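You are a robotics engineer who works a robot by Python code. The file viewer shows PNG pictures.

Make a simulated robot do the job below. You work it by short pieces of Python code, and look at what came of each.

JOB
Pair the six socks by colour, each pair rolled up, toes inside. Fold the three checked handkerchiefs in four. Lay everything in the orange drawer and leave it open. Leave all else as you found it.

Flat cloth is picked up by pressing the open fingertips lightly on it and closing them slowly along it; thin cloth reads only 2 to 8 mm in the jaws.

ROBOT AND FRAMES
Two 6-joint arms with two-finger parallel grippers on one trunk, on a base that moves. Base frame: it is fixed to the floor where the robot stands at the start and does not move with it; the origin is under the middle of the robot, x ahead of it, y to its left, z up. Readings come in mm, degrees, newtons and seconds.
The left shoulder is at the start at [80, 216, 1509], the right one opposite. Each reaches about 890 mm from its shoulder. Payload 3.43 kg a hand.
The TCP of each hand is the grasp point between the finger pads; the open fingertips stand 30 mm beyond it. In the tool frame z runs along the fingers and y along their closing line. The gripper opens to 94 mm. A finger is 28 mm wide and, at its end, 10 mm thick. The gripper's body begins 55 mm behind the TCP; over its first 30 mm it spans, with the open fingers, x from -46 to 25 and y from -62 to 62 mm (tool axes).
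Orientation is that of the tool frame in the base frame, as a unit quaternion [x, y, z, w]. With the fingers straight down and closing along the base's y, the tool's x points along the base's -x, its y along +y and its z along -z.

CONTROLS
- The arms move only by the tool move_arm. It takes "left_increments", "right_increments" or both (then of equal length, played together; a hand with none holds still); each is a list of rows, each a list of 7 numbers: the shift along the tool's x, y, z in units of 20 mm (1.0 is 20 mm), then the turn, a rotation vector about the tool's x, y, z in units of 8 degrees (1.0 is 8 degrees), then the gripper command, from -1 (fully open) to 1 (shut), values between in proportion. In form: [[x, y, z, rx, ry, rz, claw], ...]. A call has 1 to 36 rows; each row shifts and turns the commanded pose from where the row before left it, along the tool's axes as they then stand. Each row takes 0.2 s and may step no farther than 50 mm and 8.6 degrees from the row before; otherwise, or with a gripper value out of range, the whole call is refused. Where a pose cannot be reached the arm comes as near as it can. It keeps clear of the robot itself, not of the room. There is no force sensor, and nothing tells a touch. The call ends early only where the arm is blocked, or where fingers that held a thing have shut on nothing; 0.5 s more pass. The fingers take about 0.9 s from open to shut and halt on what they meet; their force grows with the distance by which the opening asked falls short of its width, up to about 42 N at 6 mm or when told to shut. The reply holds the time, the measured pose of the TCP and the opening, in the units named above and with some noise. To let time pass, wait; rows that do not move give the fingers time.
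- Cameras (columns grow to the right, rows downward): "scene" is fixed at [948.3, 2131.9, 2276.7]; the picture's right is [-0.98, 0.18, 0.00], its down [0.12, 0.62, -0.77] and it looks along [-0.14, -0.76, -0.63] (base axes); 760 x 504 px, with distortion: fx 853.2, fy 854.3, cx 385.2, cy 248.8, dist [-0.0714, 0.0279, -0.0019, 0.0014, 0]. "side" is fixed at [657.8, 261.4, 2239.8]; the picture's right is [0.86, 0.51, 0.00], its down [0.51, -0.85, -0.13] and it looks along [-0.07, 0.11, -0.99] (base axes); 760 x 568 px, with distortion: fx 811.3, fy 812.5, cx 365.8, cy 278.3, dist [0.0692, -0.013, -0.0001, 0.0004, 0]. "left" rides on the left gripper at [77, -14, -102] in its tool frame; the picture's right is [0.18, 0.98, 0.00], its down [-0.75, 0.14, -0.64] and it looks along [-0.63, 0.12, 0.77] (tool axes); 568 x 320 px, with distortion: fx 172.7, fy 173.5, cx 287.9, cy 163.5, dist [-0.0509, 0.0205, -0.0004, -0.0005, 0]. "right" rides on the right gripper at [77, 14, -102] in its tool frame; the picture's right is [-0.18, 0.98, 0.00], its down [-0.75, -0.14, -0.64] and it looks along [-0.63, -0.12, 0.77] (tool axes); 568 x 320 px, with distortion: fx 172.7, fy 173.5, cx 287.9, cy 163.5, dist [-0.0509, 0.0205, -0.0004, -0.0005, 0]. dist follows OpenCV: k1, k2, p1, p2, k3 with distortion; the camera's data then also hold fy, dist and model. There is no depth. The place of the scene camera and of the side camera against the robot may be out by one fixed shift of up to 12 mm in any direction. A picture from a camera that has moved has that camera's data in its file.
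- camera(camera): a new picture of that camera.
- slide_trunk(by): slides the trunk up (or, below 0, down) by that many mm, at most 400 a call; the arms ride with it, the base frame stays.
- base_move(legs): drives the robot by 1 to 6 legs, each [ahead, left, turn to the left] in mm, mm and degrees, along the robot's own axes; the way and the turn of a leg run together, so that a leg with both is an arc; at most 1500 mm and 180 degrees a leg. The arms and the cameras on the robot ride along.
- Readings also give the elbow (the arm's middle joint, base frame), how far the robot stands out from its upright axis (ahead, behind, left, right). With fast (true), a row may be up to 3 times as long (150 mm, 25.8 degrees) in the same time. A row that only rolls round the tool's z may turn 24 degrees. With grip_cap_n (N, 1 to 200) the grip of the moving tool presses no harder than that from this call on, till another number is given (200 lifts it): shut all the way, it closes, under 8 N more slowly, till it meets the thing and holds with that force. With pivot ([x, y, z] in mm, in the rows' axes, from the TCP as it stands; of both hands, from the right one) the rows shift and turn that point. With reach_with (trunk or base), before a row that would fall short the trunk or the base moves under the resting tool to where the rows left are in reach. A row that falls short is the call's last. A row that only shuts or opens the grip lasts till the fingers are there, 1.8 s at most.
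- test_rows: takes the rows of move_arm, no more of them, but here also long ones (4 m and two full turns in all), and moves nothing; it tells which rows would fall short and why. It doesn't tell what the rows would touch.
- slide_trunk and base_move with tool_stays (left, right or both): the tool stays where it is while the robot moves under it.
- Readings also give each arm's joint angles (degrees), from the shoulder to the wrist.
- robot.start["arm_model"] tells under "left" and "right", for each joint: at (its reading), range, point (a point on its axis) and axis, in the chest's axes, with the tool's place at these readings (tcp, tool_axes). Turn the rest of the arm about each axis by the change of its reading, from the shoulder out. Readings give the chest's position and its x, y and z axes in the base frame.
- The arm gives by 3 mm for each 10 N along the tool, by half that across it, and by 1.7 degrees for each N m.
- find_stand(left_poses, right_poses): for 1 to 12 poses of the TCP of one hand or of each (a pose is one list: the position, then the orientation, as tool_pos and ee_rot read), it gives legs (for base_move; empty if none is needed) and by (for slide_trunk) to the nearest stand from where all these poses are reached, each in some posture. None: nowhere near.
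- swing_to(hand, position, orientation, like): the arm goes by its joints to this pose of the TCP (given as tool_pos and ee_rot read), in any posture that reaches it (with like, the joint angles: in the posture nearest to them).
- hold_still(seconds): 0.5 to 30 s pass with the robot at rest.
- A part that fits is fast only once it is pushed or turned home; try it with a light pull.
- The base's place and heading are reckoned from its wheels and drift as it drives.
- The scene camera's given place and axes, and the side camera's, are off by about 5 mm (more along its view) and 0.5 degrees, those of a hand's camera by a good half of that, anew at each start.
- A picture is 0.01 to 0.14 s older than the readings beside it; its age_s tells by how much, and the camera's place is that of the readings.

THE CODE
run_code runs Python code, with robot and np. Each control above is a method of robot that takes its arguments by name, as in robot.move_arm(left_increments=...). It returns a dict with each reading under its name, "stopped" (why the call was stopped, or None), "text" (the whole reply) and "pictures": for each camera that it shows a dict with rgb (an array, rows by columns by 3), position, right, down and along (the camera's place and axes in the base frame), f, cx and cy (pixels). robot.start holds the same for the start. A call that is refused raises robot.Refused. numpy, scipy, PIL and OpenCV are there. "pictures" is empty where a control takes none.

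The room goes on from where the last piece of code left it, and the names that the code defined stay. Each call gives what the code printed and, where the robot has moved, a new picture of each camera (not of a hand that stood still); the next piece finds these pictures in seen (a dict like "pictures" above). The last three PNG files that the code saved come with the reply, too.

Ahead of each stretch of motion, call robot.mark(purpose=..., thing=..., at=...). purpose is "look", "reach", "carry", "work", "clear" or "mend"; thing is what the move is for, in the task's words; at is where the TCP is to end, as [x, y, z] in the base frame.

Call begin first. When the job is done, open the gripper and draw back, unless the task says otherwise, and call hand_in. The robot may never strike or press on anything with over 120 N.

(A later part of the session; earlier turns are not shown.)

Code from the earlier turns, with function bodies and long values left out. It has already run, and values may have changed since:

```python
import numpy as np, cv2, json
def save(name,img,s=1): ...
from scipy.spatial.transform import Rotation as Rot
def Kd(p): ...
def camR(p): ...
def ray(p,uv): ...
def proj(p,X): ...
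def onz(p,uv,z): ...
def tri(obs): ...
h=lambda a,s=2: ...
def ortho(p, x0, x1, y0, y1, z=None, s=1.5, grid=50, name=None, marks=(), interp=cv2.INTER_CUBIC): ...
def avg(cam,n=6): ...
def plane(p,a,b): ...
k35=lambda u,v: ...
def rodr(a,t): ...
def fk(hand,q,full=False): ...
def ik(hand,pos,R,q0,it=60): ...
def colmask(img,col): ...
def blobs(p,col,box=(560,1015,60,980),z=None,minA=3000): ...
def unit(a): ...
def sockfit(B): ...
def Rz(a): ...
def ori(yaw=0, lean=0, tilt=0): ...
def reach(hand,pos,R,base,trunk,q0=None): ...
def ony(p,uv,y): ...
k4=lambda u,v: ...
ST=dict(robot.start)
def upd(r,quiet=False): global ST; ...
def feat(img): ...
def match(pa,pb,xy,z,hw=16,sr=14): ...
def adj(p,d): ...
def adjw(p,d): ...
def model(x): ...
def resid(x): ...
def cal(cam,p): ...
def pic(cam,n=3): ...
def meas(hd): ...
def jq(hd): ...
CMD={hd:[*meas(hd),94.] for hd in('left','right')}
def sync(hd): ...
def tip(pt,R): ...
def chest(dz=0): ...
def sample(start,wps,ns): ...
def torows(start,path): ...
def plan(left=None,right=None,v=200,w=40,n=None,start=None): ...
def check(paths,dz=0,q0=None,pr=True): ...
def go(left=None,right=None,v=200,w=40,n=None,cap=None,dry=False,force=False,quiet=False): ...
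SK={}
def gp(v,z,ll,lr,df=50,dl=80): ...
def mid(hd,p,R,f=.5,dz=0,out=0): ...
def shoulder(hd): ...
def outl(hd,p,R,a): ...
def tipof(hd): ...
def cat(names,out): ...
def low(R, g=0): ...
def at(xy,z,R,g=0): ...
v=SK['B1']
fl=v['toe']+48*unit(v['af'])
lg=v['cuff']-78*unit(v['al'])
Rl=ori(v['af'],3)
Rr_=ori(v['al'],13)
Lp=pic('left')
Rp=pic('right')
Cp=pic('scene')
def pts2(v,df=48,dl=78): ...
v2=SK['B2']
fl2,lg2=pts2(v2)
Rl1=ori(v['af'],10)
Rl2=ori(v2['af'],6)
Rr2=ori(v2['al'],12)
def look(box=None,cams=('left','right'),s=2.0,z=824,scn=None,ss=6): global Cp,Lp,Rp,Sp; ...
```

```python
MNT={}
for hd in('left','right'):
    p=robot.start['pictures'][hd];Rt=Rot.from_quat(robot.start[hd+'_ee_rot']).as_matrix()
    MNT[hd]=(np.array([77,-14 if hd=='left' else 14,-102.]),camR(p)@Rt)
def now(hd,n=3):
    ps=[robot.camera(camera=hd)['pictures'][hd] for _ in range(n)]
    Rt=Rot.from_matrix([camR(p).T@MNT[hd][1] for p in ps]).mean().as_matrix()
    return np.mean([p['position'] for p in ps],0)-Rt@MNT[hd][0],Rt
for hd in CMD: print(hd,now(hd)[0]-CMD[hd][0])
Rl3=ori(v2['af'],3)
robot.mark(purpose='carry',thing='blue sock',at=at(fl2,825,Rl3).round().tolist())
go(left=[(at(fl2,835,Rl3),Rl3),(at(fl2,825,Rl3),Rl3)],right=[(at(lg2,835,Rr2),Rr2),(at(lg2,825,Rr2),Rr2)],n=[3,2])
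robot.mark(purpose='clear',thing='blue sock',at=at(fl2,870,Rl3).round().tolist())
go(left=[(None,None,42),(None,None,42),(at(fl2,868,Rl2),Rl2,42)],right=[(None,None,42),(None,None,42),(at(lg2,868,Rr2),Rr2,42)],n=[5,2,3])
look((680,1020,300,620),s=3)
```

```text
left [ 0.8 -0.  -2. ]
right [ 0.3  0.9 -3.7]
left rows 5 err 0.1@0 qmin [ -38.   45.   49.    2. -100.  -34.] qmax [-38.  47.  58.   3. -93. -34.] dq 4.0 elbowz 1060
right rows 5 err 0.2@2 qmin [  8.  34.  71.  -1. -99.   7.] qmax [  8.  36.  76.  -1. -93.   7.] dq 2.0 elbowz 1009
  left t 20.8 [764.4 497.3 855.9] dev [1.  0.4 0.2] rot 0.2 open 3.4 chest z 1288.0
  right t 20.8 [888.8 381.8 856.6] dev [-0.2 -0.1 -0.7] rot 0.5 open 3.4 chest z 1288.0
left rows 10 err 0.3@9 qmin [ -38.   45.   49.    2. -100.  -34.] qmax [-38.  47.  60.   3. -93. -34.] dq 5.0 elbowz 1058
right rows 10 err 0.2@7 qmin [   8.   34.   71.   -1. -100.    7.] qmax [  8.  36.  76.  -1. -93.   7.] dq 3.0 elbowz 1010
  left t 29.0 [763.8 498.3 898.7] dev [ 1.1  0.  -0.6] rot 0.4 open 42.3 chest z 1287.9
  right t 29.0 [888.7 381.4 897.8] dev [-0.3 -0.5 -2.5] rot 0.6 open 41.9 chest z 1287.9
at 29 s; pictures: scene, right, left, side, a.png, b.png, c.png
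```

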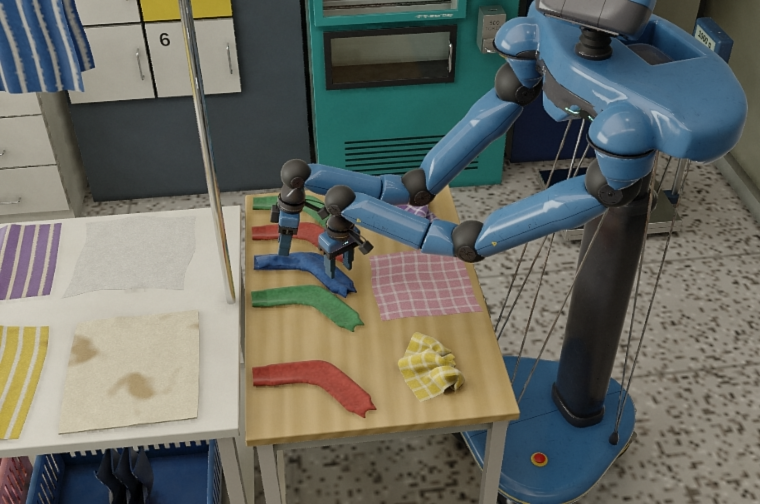

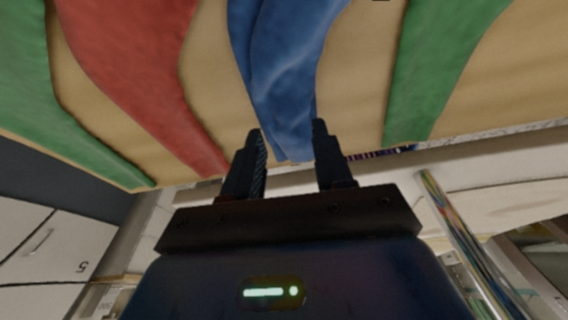

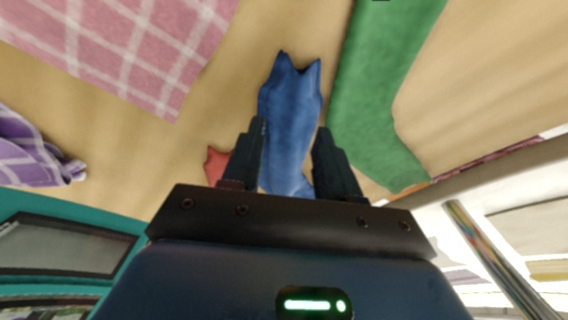

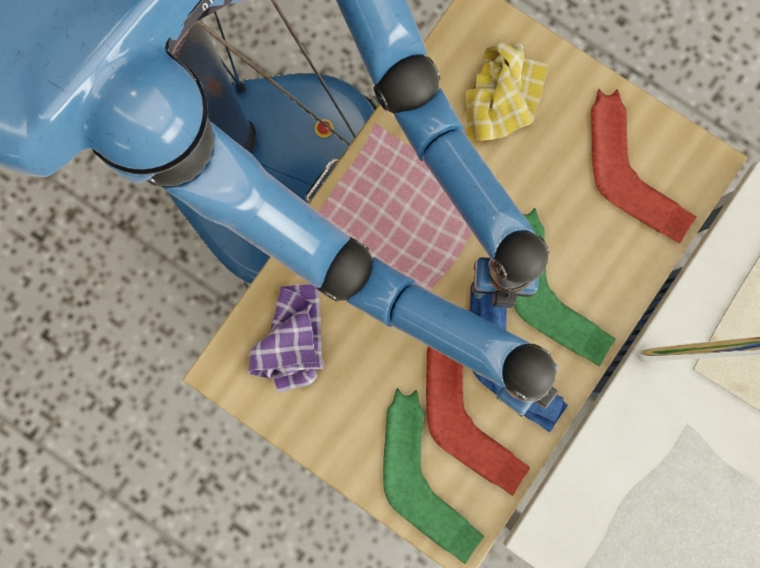

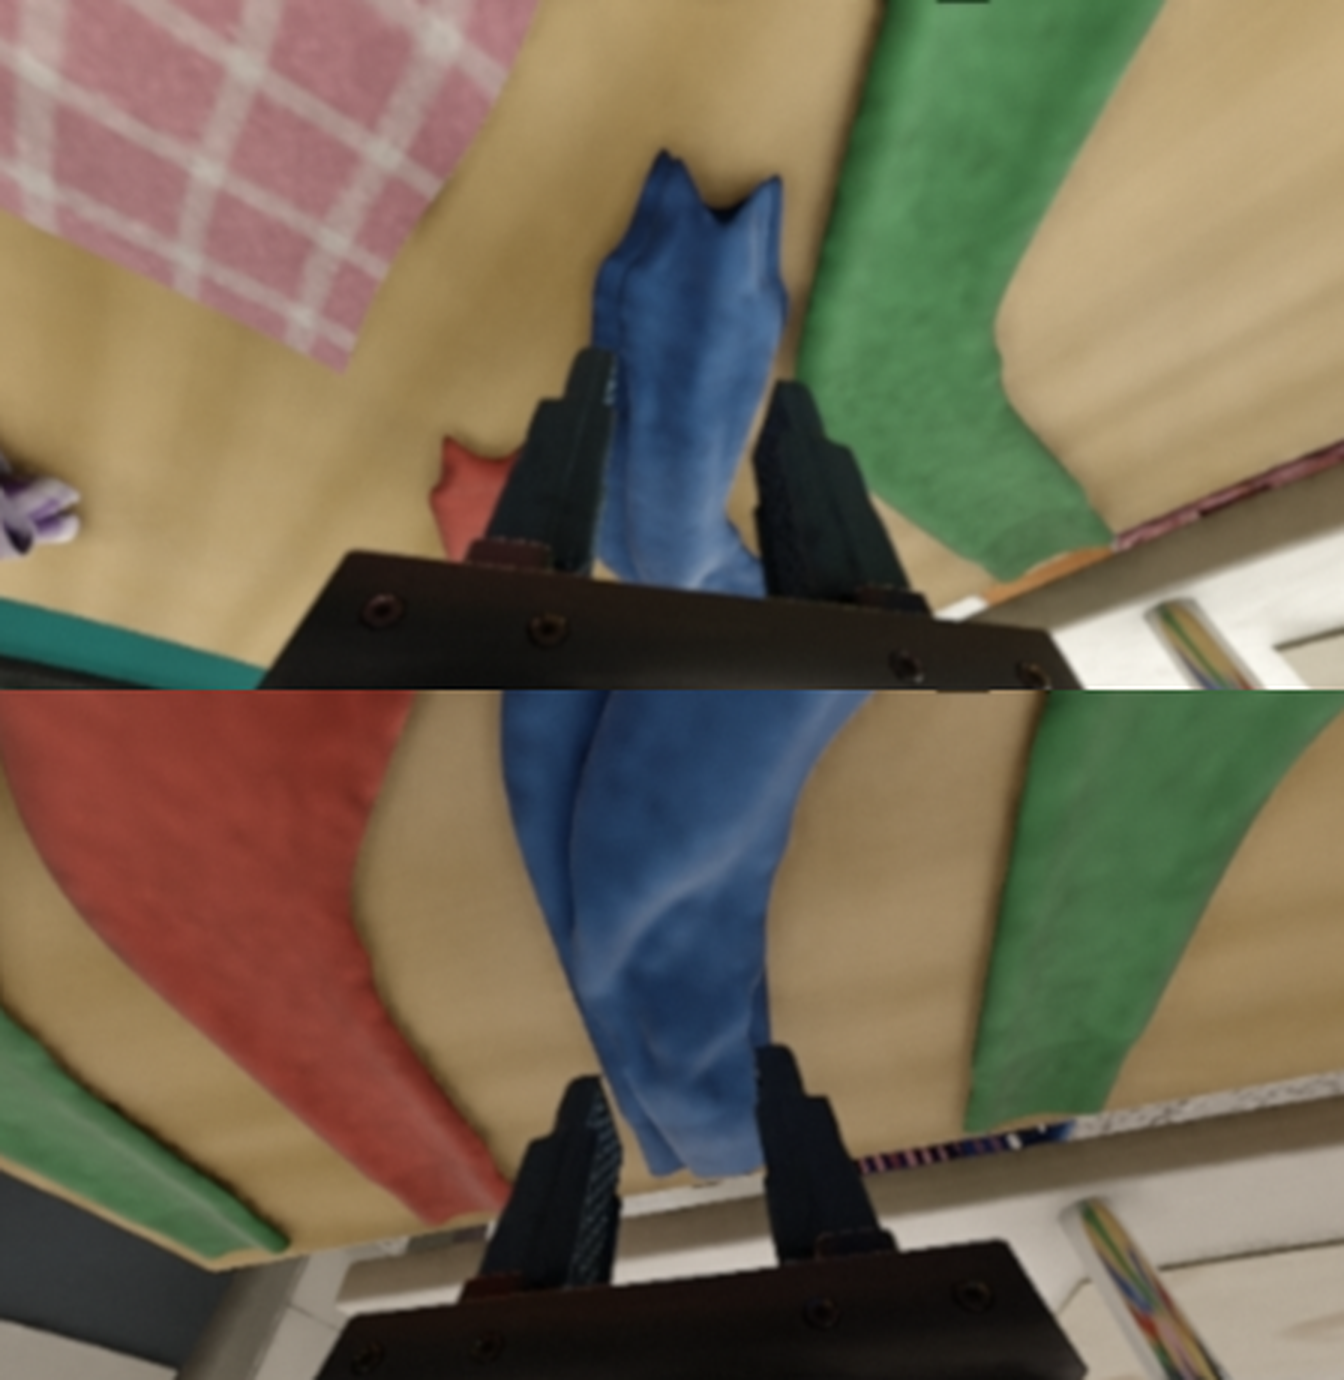

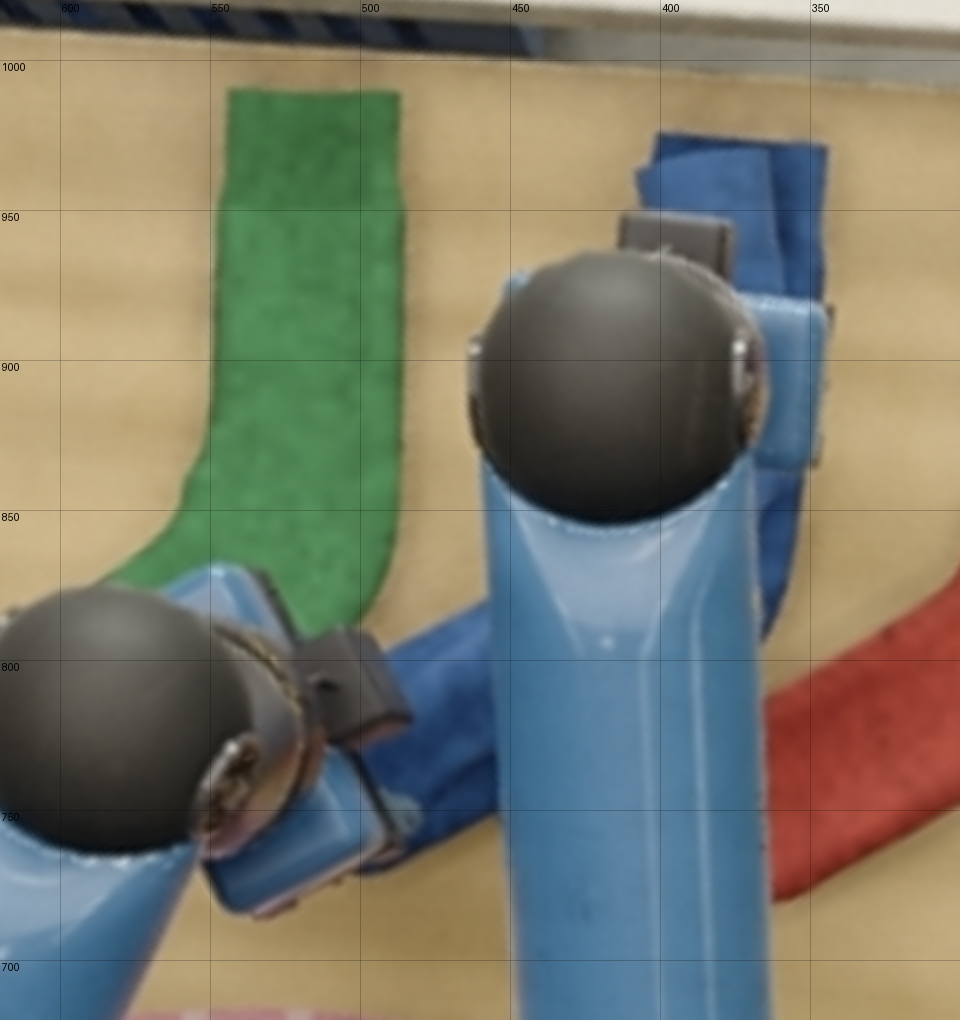

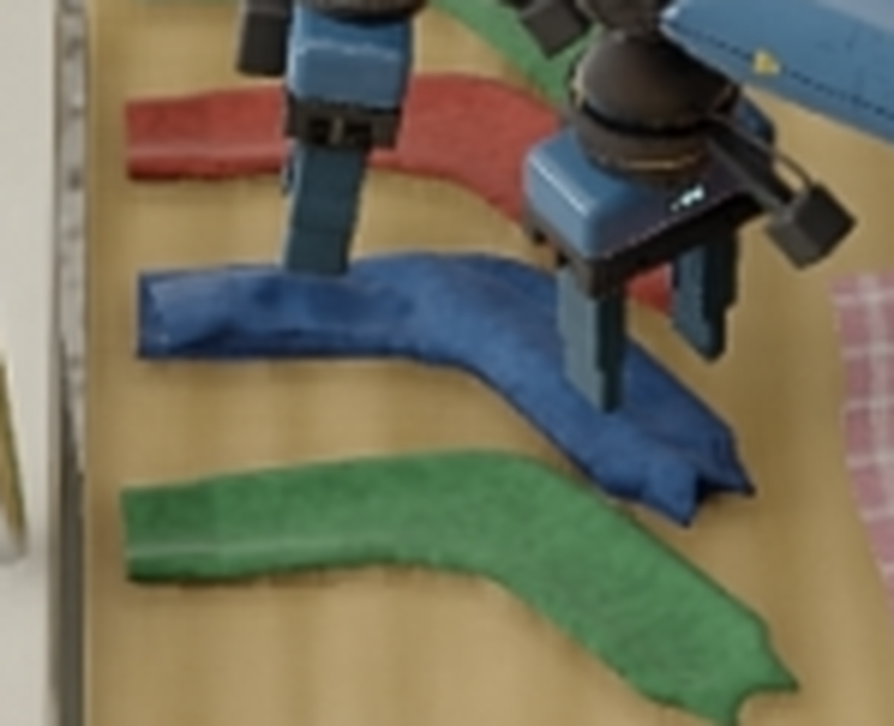

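```python
ZT=820.
ortho(Lp,700,830,440,580,z=823,s=7,grid=10,name='a.png',marks=[SK['B2']['toe']])
save('b.png',Cp['rgb'][245:305,245:365],11)
o,Rb=chest()
def feas(hd,p,R):
    pl=Rb.T@(np.array(p)-o);az=np.degrees(np.arctan2(pl[1]-(216 if hd=='left' else -216),pl[0]-80));best=None
    for j5 in(0,50,-50):
        q,e=ik(hd,pl,Rb.T@R,[az if hd=='left' else -az,35,70,j5,-90,0])
        if best is None or e<best[1]:best=(q,e)
        if e<1:break
    return best[0].round().astype(int).tolist(),round(best[1],1),round((Rb@fk(hd,best[0],True)[2][2]+o)[2])
v=SK['B2'];d=unit(v['af'])
for s_,hh,t in[(15,0,-8),(40,50,20),(65,15,55),(50,0,-50),(120,20,60),(170,20,60),(120,0,-50)]:
    R=ori(v['af']+90,0,t);p=tip([*(v['toe']+s_*d),820+hh],R)
    print(s_,hh,t,'R',feas('right',p,R),'L',feas('left',p,R))
```

```text
15 0 -8 R ([-13, 21, 92, -9, -112, -8], np.float64(0.0), 964) L ([-35, 37, 66, 5, -96, 54], np.float64(0.0), 1020)
40 50 20 R ([3, 28, 88, 22, -115, -10], np.float64(32.9), 985) L ([-42, 73, 2, -9, -92, 61], np.float64(25.5), 1217)
65 15 55 R ([16, 38, 49, 49, -115, -24], np.float64(0.0), 1025) L ([-48, 55, 30, -22, -115, 60], np.float64(136.3), 1111)
50 0 -50 R ([-26, 20, 79, -51, -102, -1], np.float64(0.1), 959) L ([-27, 20, 78, 37, -64, 39], np.float64(0.0), 961)
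120 20 60 R ([21, 62, 2, 43, -103, -46], np.float64(8.2), 1153) L ([-50, 56, 30, -23, -115, 59], np.float64(183.4), 1117)
170 20 60 R ([25, 48, 31, 45, -115, -36], np.float64(29.4), 1075) L ([-51, 57, 30, -22, -115, 59], np.float64(220.4), 1123)
120 0 -50 R ([-18, 19, 80, -50, -96, -7], np.float64(0.0), 957) L ([-33, 30, 63, 36, -56, 40], np.float64(0.0), 992)
at 29 s; pictures: a.png, b.png
```

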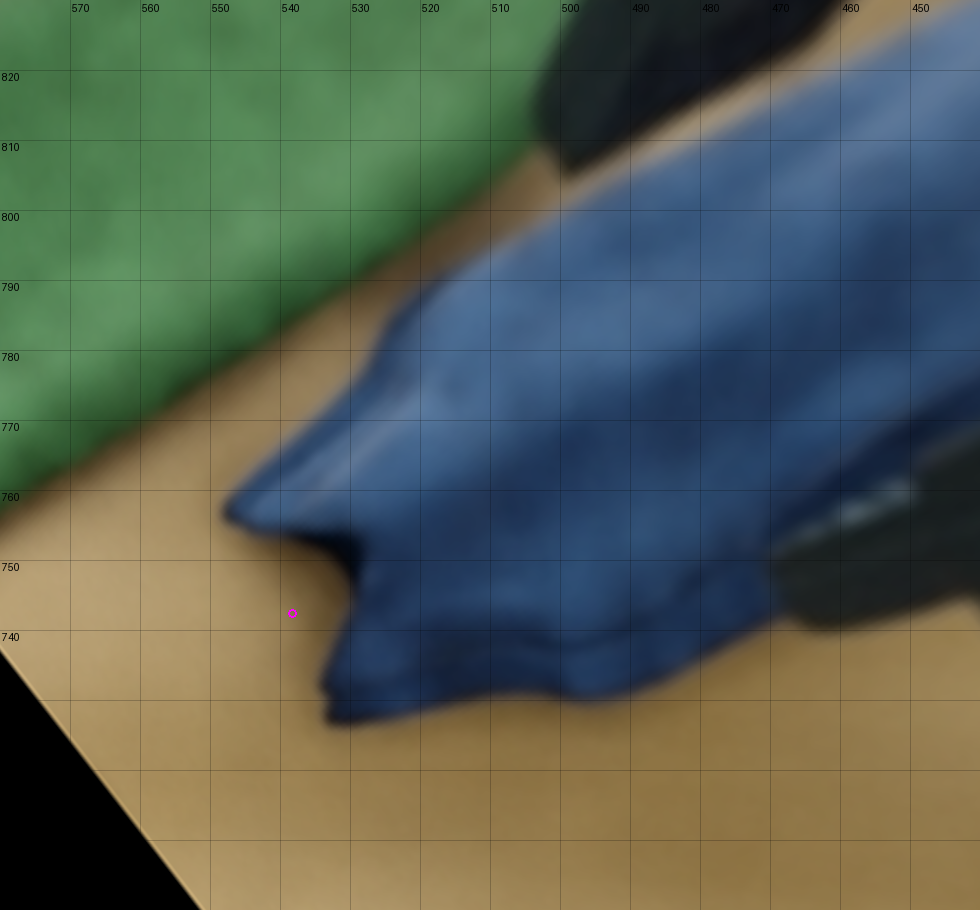

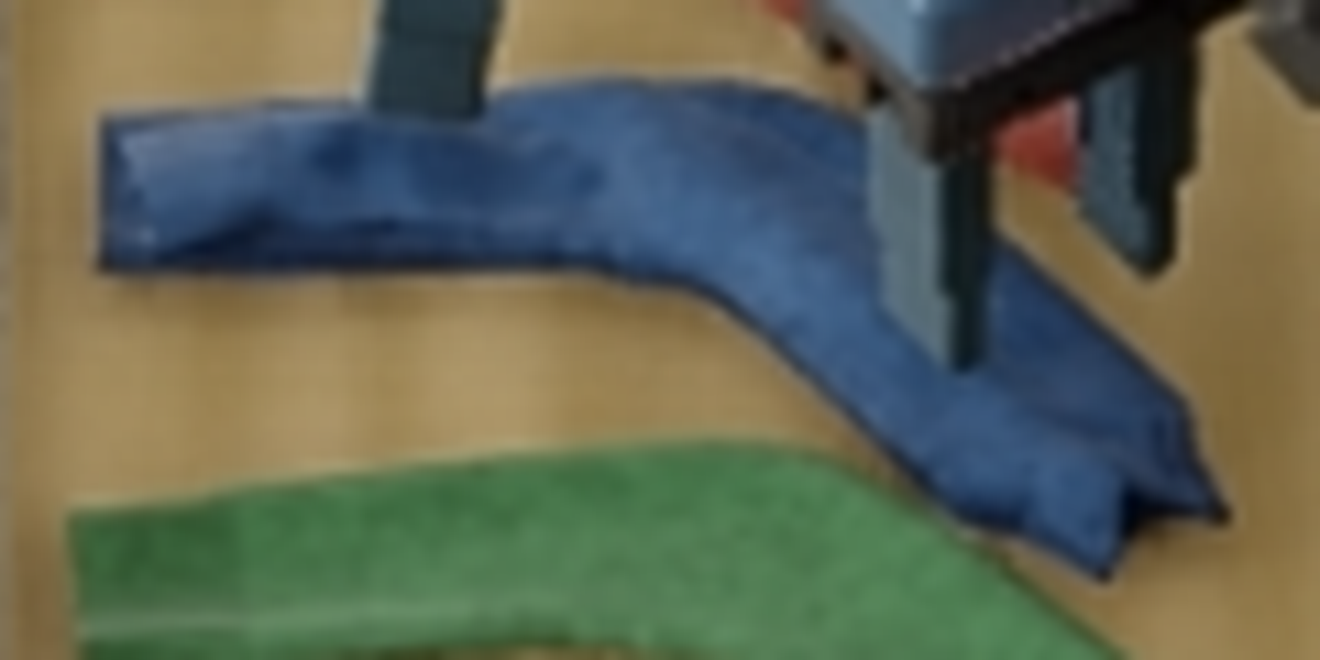

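```python
def resync(hd,n=4): CMD[hd][0],CMD[hd][1]=now(hd,n)
for hd in CMD: resync(hd)
toe=np.array([742.5,539.5]);d=unit(v['af']);yw=v['af']+90
Rg=ori(yw,0,-7)
vr=SK['R1'];Rl=ori(vr['af'],12);plr=at(pts2(vr,42)[0],880,Rl)
pg=at(toe+20*d,850,Rg,45)
robot.mark(purpose='reach',thing='blue socks',at=pg.round().tolist())
Lw=[(*mid('left',plr,Rl,.55,dz=12,out=3),42),(plr,Rl,42)]
Rw=[(*mid('right',pg,Rg,.45,dz=14,out=3),45),(pg,Rg,45)]
go(left=Lw,right=Rw,v=200)
resync('right');resync('left')
look((680,1020,300,620),cams=('right',),s=3)
ortho(Rp,700,830,440,580,z=823,s=6,grid=10,name='b.png',marks=[toe,tipof('right')])
```

```text
left rows 11 err 0.2@10 qmin [ -37.   32.   63.    4. -111.  -68.] qmax [   5.   43.   86.   12. -101.  -34.] dq 6.0 elbowz 1001
right rows 11 err 11.5@10 qmin [ -12.   23.   77.   -8. -115.  -10.] qmax [   8.   35.   96.   -1. -100.    5.] dq 3.0 elbowz 969
Traceback (most recent call last):
  File "code20", line 11, in <module>
    go(left=Lw,right=Rw,v=200)
    ~~^^^^^^^^^^^^^^^^^^^^^^^^
  File "code11", line 59, in go
    if not ok and not force: raise RuntimeError('out of reach by model')
                             ^^^^^^^^^^^^^^^^^^^^^^^^^^^^^^^^^^^^^^^^^^^
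RuntimeError: out of reach by model
at 29 s; pictures: none, as the robot has not moved
```

```python
def relax(hd,path,q0,dz=0,lim=112.5):
    o,Rb=chest(dz);need=[];q=q0
    def mod(p,R,a):
        if a<=0:return p,R
        t=p+30*R[:,2];R2=outl(hd,t,R,a);return t-30*R2[:,2],R2
    for p,R,g in path:
        for a in np.arange(0,70,1.5):
            p2,R2=mod(p,R,a);q2,e=ik(hd,Rb.T@(p2-o),Rb.T@R2,q,it=25)
            if e<.8 and abs(q2[4])<lim and q2[2]>14:break
        else: a=0;q2=q
        need.append(a);q=q2
    need=np.array(need);n2=need.copy()
    for i in range(1,len(n2)-1):n2[i]=max(n2[i],n2[i-1]-4)
    for i in range(len(n2)-2,-1,-1):n2[i]=max(n2[i],n2[i+1]-4)
    return [(*mod(p,R,a),g) for (p,R,g),a in zip(path,n2)],n2
def densify(start,paths):
    while True:
        rows={hd:torows(start[hd],paths[hd]) for hd in paths}
        bad=np.max([np.maximum(np.linalg.norm(r[:,:3],axis=1)*20/49.6,np.linalg.norm(r[:,3:6],axis=1)*8/8.55) for r in rows.values()],0)
        if bad.max()<=1:return paths,rows
        # resample in time so that no row is too long
        w=np.maximum(1,bad*1.03);T=np.r_[0,np.cumsum(w)];N=int(np.ceil(T[-1]));tt=np.linspace(0,T[-1],N+1)[1:]
        for hd in paths:
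            A=[tuple(start[hd])]+list(paths[hd]);new=[]
            for t in tt:
                i=min(np.searchsorted(T,t-1e-9)-1,len(A)-2);f=(t-T[i])/(T[i+1]-T[i]);a,b=A[i],A[i+1]
                new.append((a[0]+(b[0]-a[0])*f,a[1]@Rot.from_rotvec(Rot.from_matrix(a[1].T@b[1]).as_rotvec()*f).as_matrix(),a[2]+(b[2]-a[2])*f))
            paths[hd]=new
def play(paths,rows,cap=None,fast=False):
    N=len(next(iter(rows.values())));k=int(np.ceil(N/36));cut=np.linspace(0,N,k+1).astype(int)
    for a,b in zip(cut[:-1],cut[1:]):
        kw={hd+'_increments':r[a:b].round(5).tolist() for hd,r in rows.items()}
        if cap is not None:kw['grip_cap_n']=cap
        if fast:kw['fast']=True
        r=robot.move_arm(**kw);upd(r,True)
        for hd in rows:CMD[hd]=list(paths[hd][b-1])
        if r['stopped']:
            print('STOPPED',r['stopped'],{hd:(meas(hd)[0],ST[hd+'_opening']) for hd in rows})
            for hd in rows:sync(hd)
            raise RuntimeError('stopped')
    for hd in rows:
        p,R=meas(hd);print(' ',hd,'t',r['clock'],p,'dev',p-CMD[hd][0],'rot %.1f'%np.degrees(Rot.from_matrix(R.T@CMD[hd][1]).magnitude()),'open',ST[hd+'_opening'],'q',jq(hd).round(),'chest z',ST['chest position'][2])
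    return r
def go(left=None,right=None,v=200,w=40,n=None,cap=None,dry=False,force=False,auto=True):
    paths,rows=plan(left,right,v,w,n)
    if auto:
        for hd in paths:
            paths[hd],a=relax(hd,paths[hd],jq(hd))
            if a.max()>0:print(hd,'extra lean max',a.max(),'end',a[-1])
    paths,rows=densify(CMD,paths)
    ok,_=check(paths)
    if dry:return ok
    if not ok and not force: raise RuntimeError('out of reach by model')
    return play(paths,rows,cap)
go(left=Lw,right=Rw,v=200)
resync('right');resync('left')
look((680,1020,300,620),cams=('right',),s=3)
ortho(Rp,700,830,440,580,z=823,s=6,grid=10,name='b.png',marks=[toe,tipof('right')])
```

```text
right extra lean max 7.5 end 7.5
left rows 11 err 0.2@10 qmin [ -37.   32.   63.    4. -111.  -68.] qmax [   5.   43.   86.   12. -101.  -34.] dq 6.0 elbowz 1001
right rows 11 err 0.2@1 qmin [ -12.   19.   77.   -8. -112.   -9.] qmax [   8.   35.  102.   -1. -100.    5.] dq 4.0 elbowz 957
  left t 31.7 [777.9 895.4 913.2] dev [-0.9  0.7  0.9] rot 0.3 open 42.3 q [   5.   35.   80.   12. -110.  -68.] chest z 1287.9
  right t 31.7 [745.3 522.  885. ] dev [-0.9 -1.8  1.6] rot 0.2 open 44.9 q [ -12.   19.  102.   -8. -112.   -9.] chest z 1287.9
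at 32 s; pictures: scene, right, left, side, a.png, c.png, b.png
```

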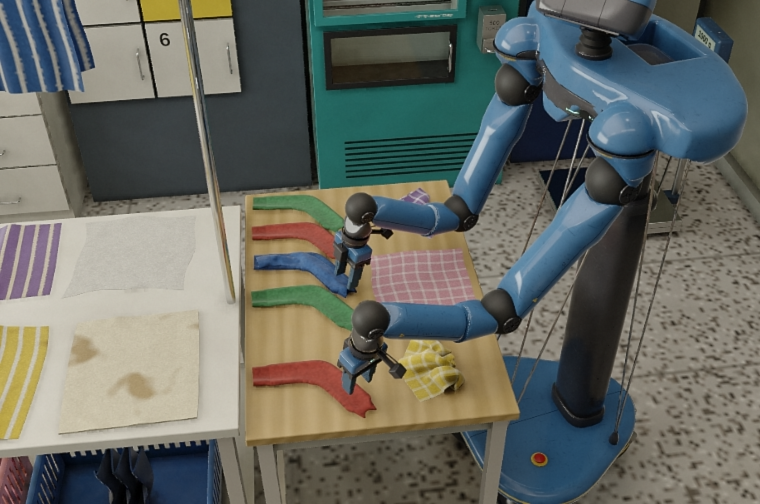

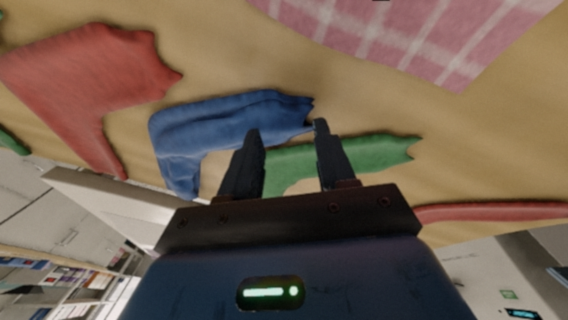

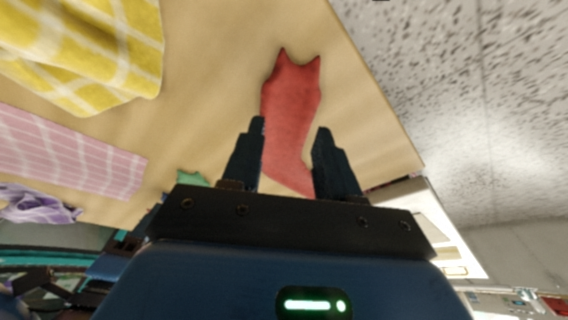

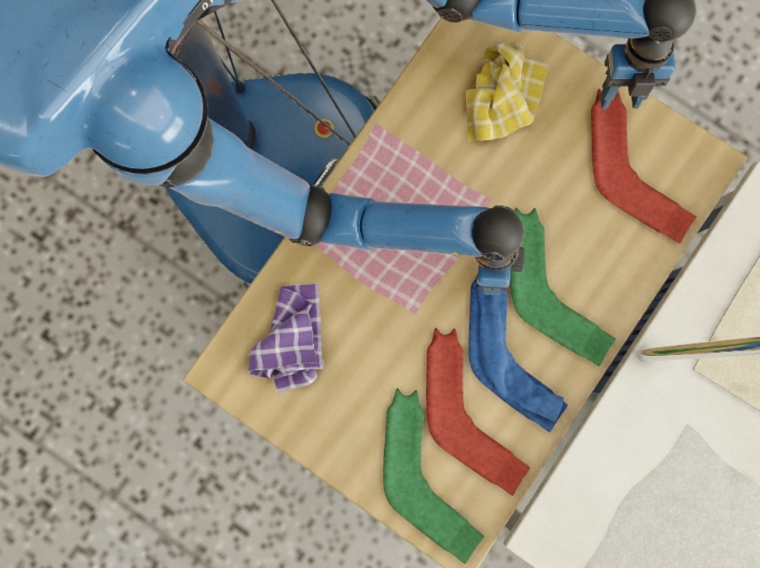

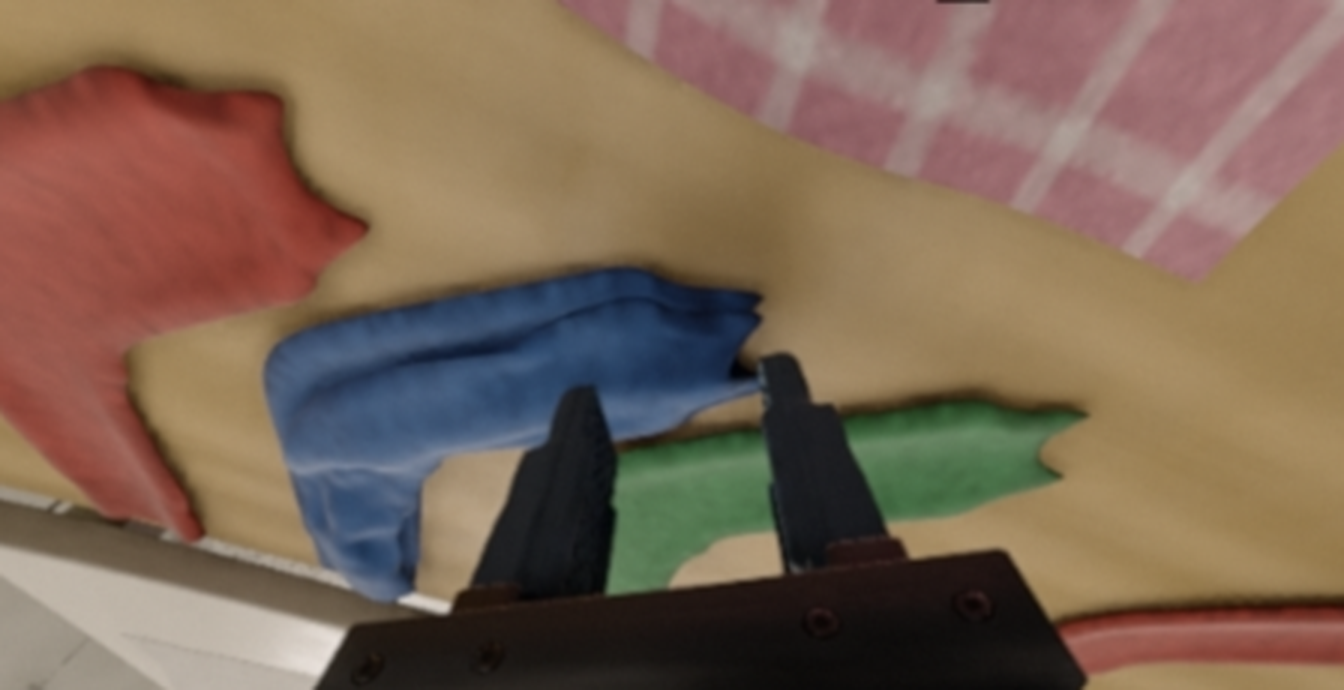

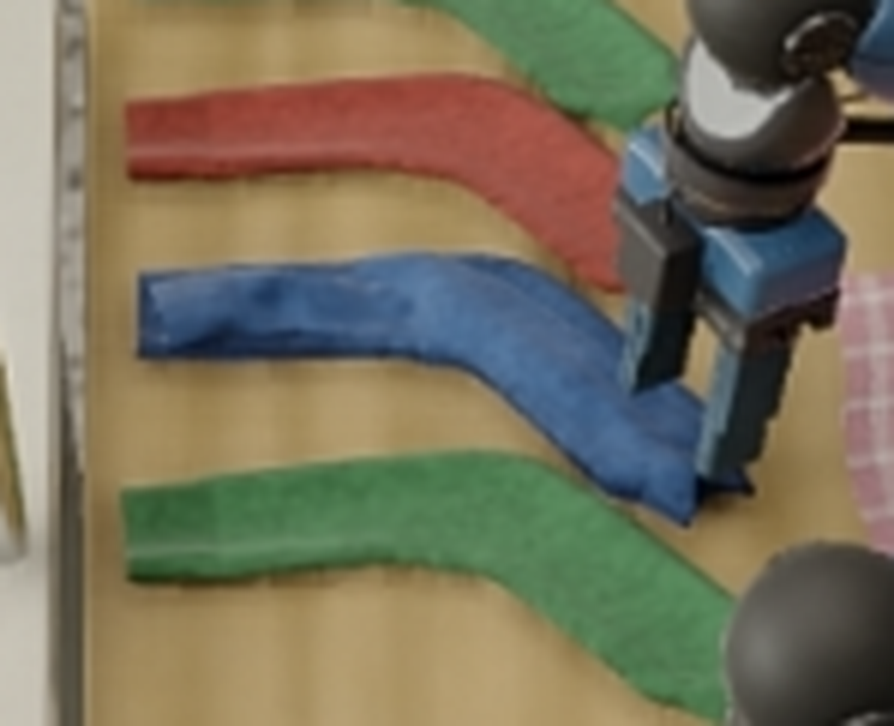

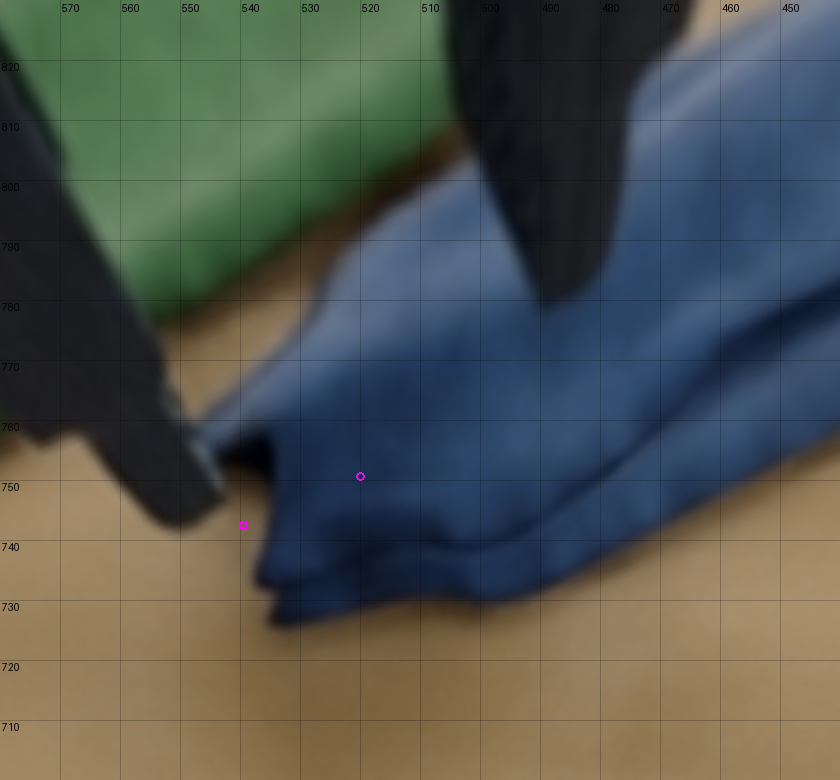

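```python
toe=np.array([742.3,541.]);Rg=ori(yw,1,-7)
robot.mark(purpose='reach',thing='blue socks',at=at(toe+20*d,819,Rg,45).round().tolist())
go(right=[(at(toe+19.5*d,828,Rg,45),Rg,45),(at(toe+19.5*d,819,Rg,45),Rg,45)],n=[2,2])
robot.mark(purpose='work',thing='blue socks',at=at(toe+37*d,820,Rg,8).round().tolist())
go(right=[(at(toe+37*d,819.5,Rg,8),Rg,6),(at(toe+37*d,821,Rg,8),Rg,0)],n=[7,2])
look((680,1020,300,620),cams=('right',),s=3)
```

```text
right extra lean max 1.5 end 0.0
right rows 4 err 0.2@0 qmin [ -12.   19.   93.   -8. -112.   -9.] qmax [ -12.   21.   99.   -7. -112.   -9.] dq 4.0 elbowz 958
  right t 32.7 [749.  526.1 854.9] dev [-0.  -0.6  1.9] rot 0.4 open 44.9 q [ -12.   21.   93.   -8. -112.   -9.] chest z 1288.0
right rows 9 err 0.0@3 qmin [ -12.   21.   92.   -7. -112.  -11.] qmax [ -10.   21.   92.   -7. -111.   -9.] dq 0.0 elbowz 963
  right t 35.0 [757.3 509.7 854. ] dev [ 0.3 -1.4  1.3] rot 0.3 open 4.8 q [ -10.   21.   92.   -8. -111.  -11.] chest z 1287.8
at 35 s; pictures: scene, right, side, a.png, b.png, c.png
```

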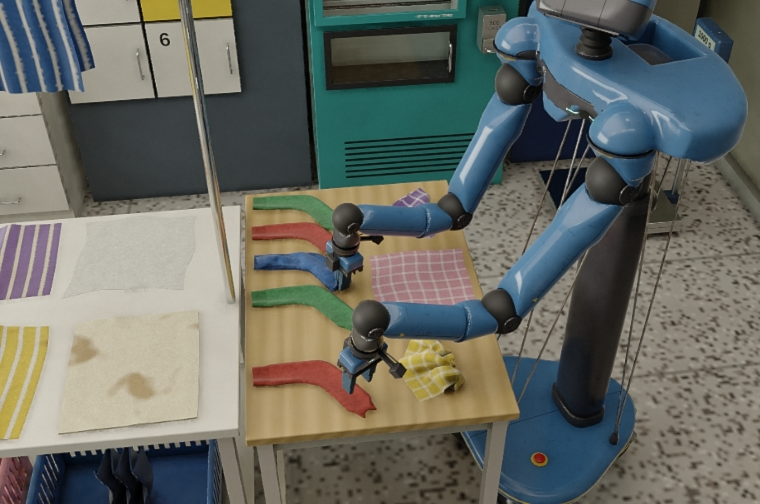

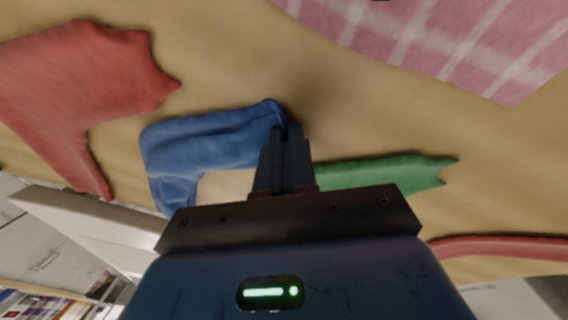

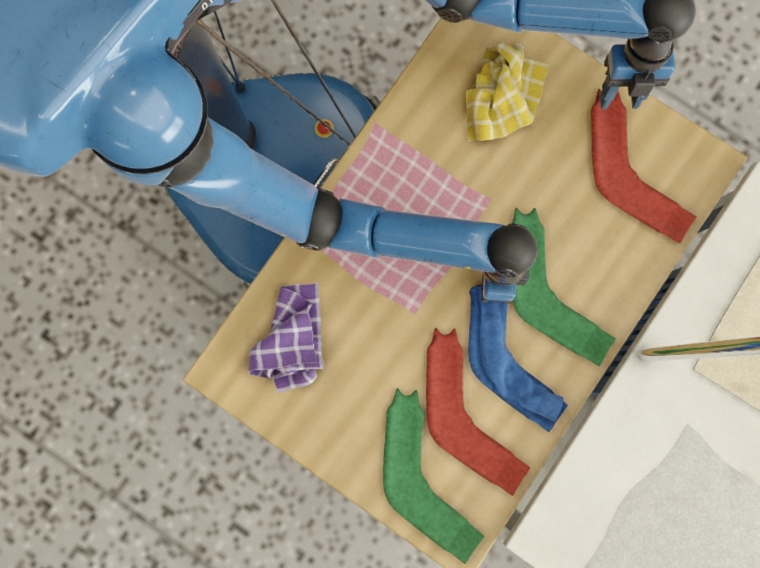

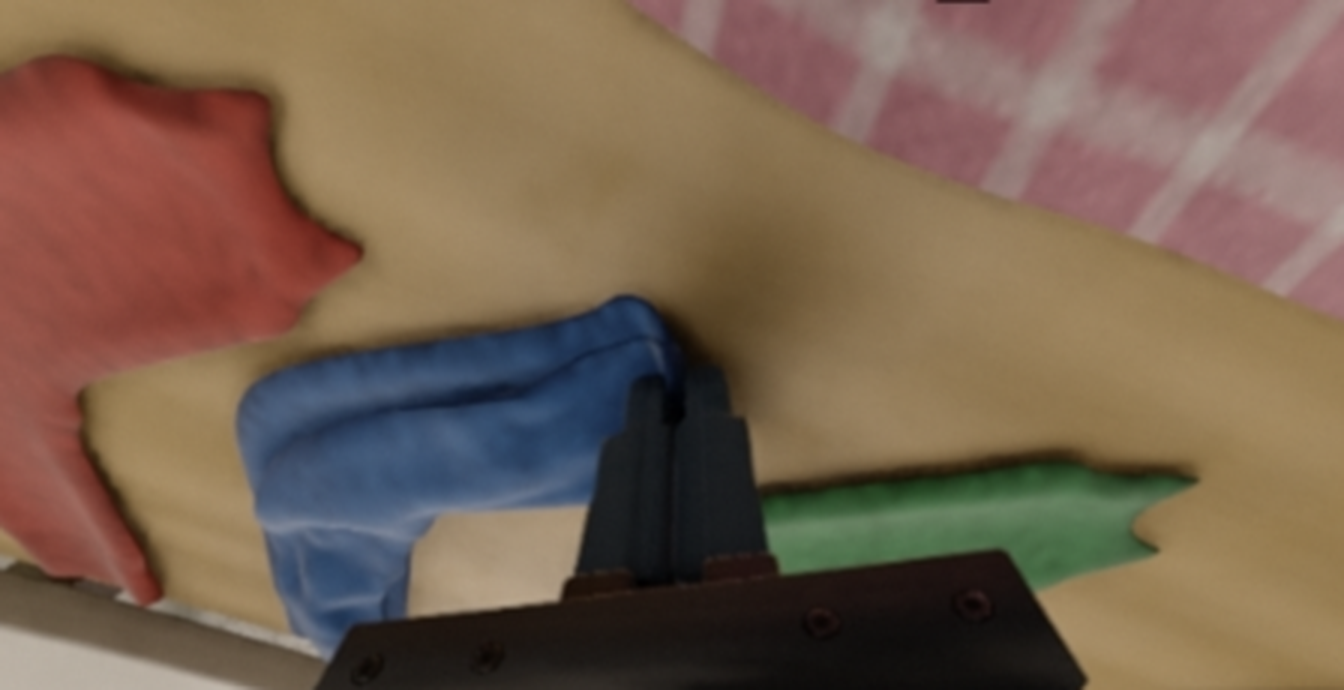

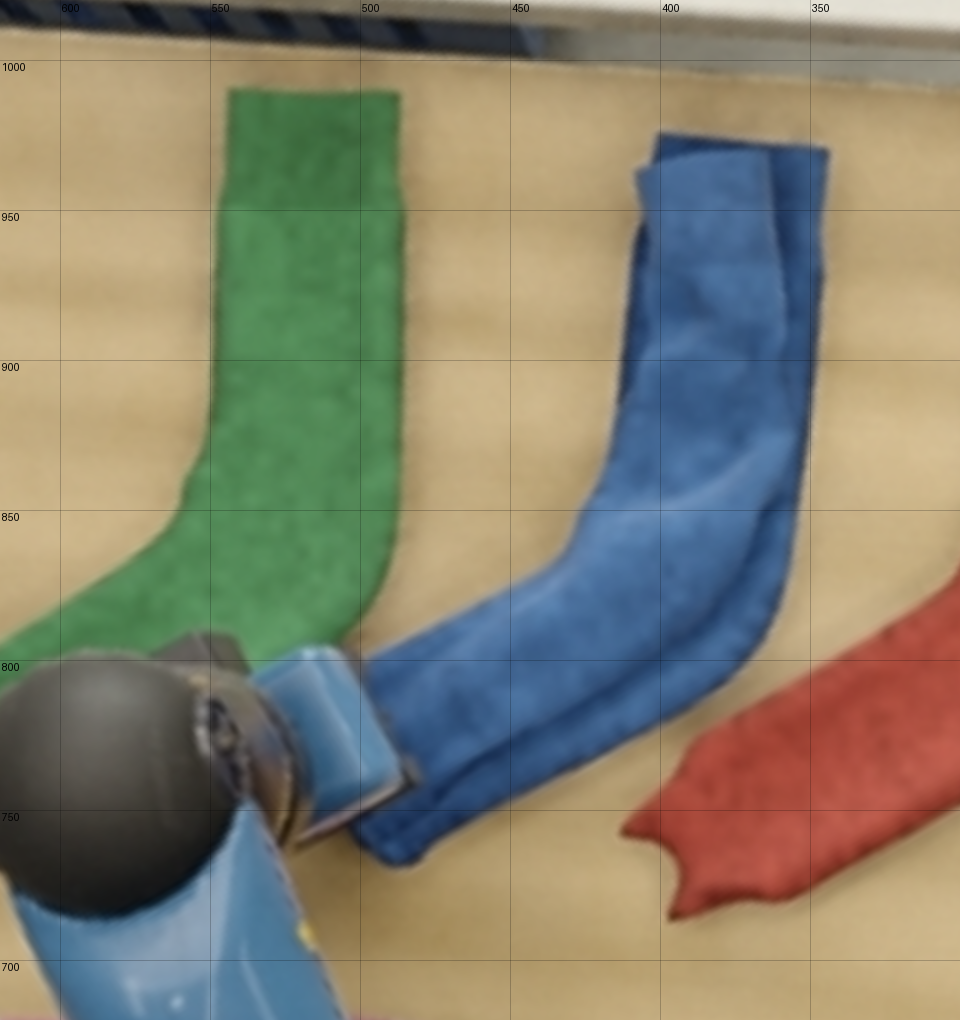

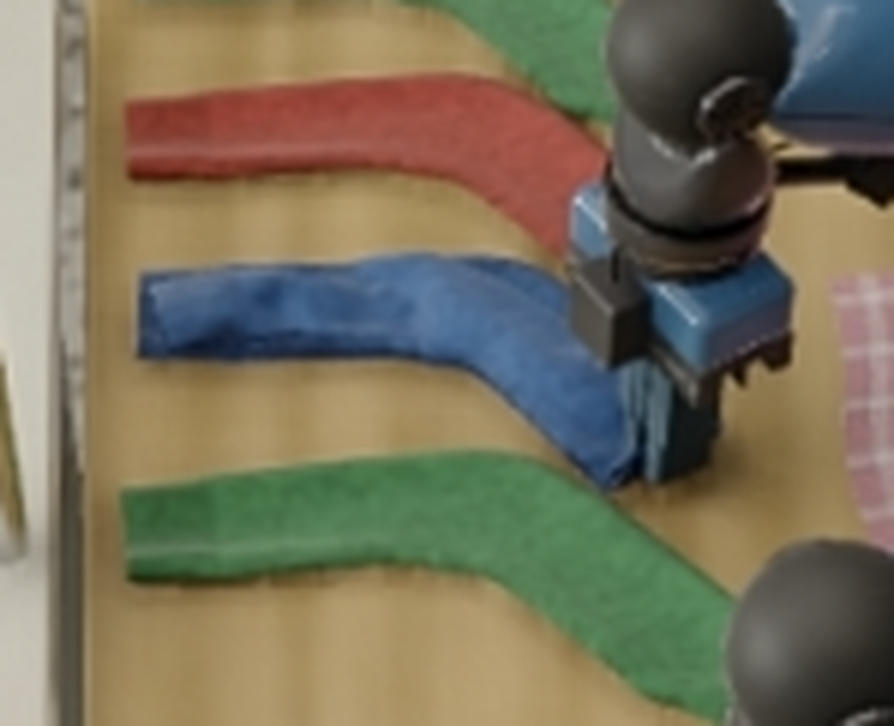

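```python
def wp(s_,hh,t,g=None,lean=0,org=None,yaw=None):
    o_=toe if org is None else org;y_=yw if yaw is None else yaw
    R=ori(y_,lean,t);return (tip([*(o_+s_*unit(y_-90)),ZT+hh],R),R,g)
robot.mark(purpose='work',thing='blue socks',at=wp(70,14,35)[0].round().tolist())
go(right=[wp(41,18,0,lean=3),wp(54,29,16,lean=10),wp(68,24,30,lean=14),wp(72,17,36,lean=14)],v=70,w=25)
look((680,1020,300,620),cams=('right',),s=3)
```

```text
right extra lean max 1.5 end 0.0
right rows 11 err 0.0@7 qmin [  -8.   20.   83.   -3. -112.  -15.] qmax [  14.   23.   97.   40. -108.  -11.] dq 5.0 elbowz 961
  right t 37.7 [777.1 456.4 861.3] dev [ 0.7 -1.9  0.8] rot 0.5 open 4.5 q [  15.   23.   83.   40. -108.  -16.] chest z 1287.9
at 38 s; pictures: scene, right, side, a.png, b.png, c.png
```

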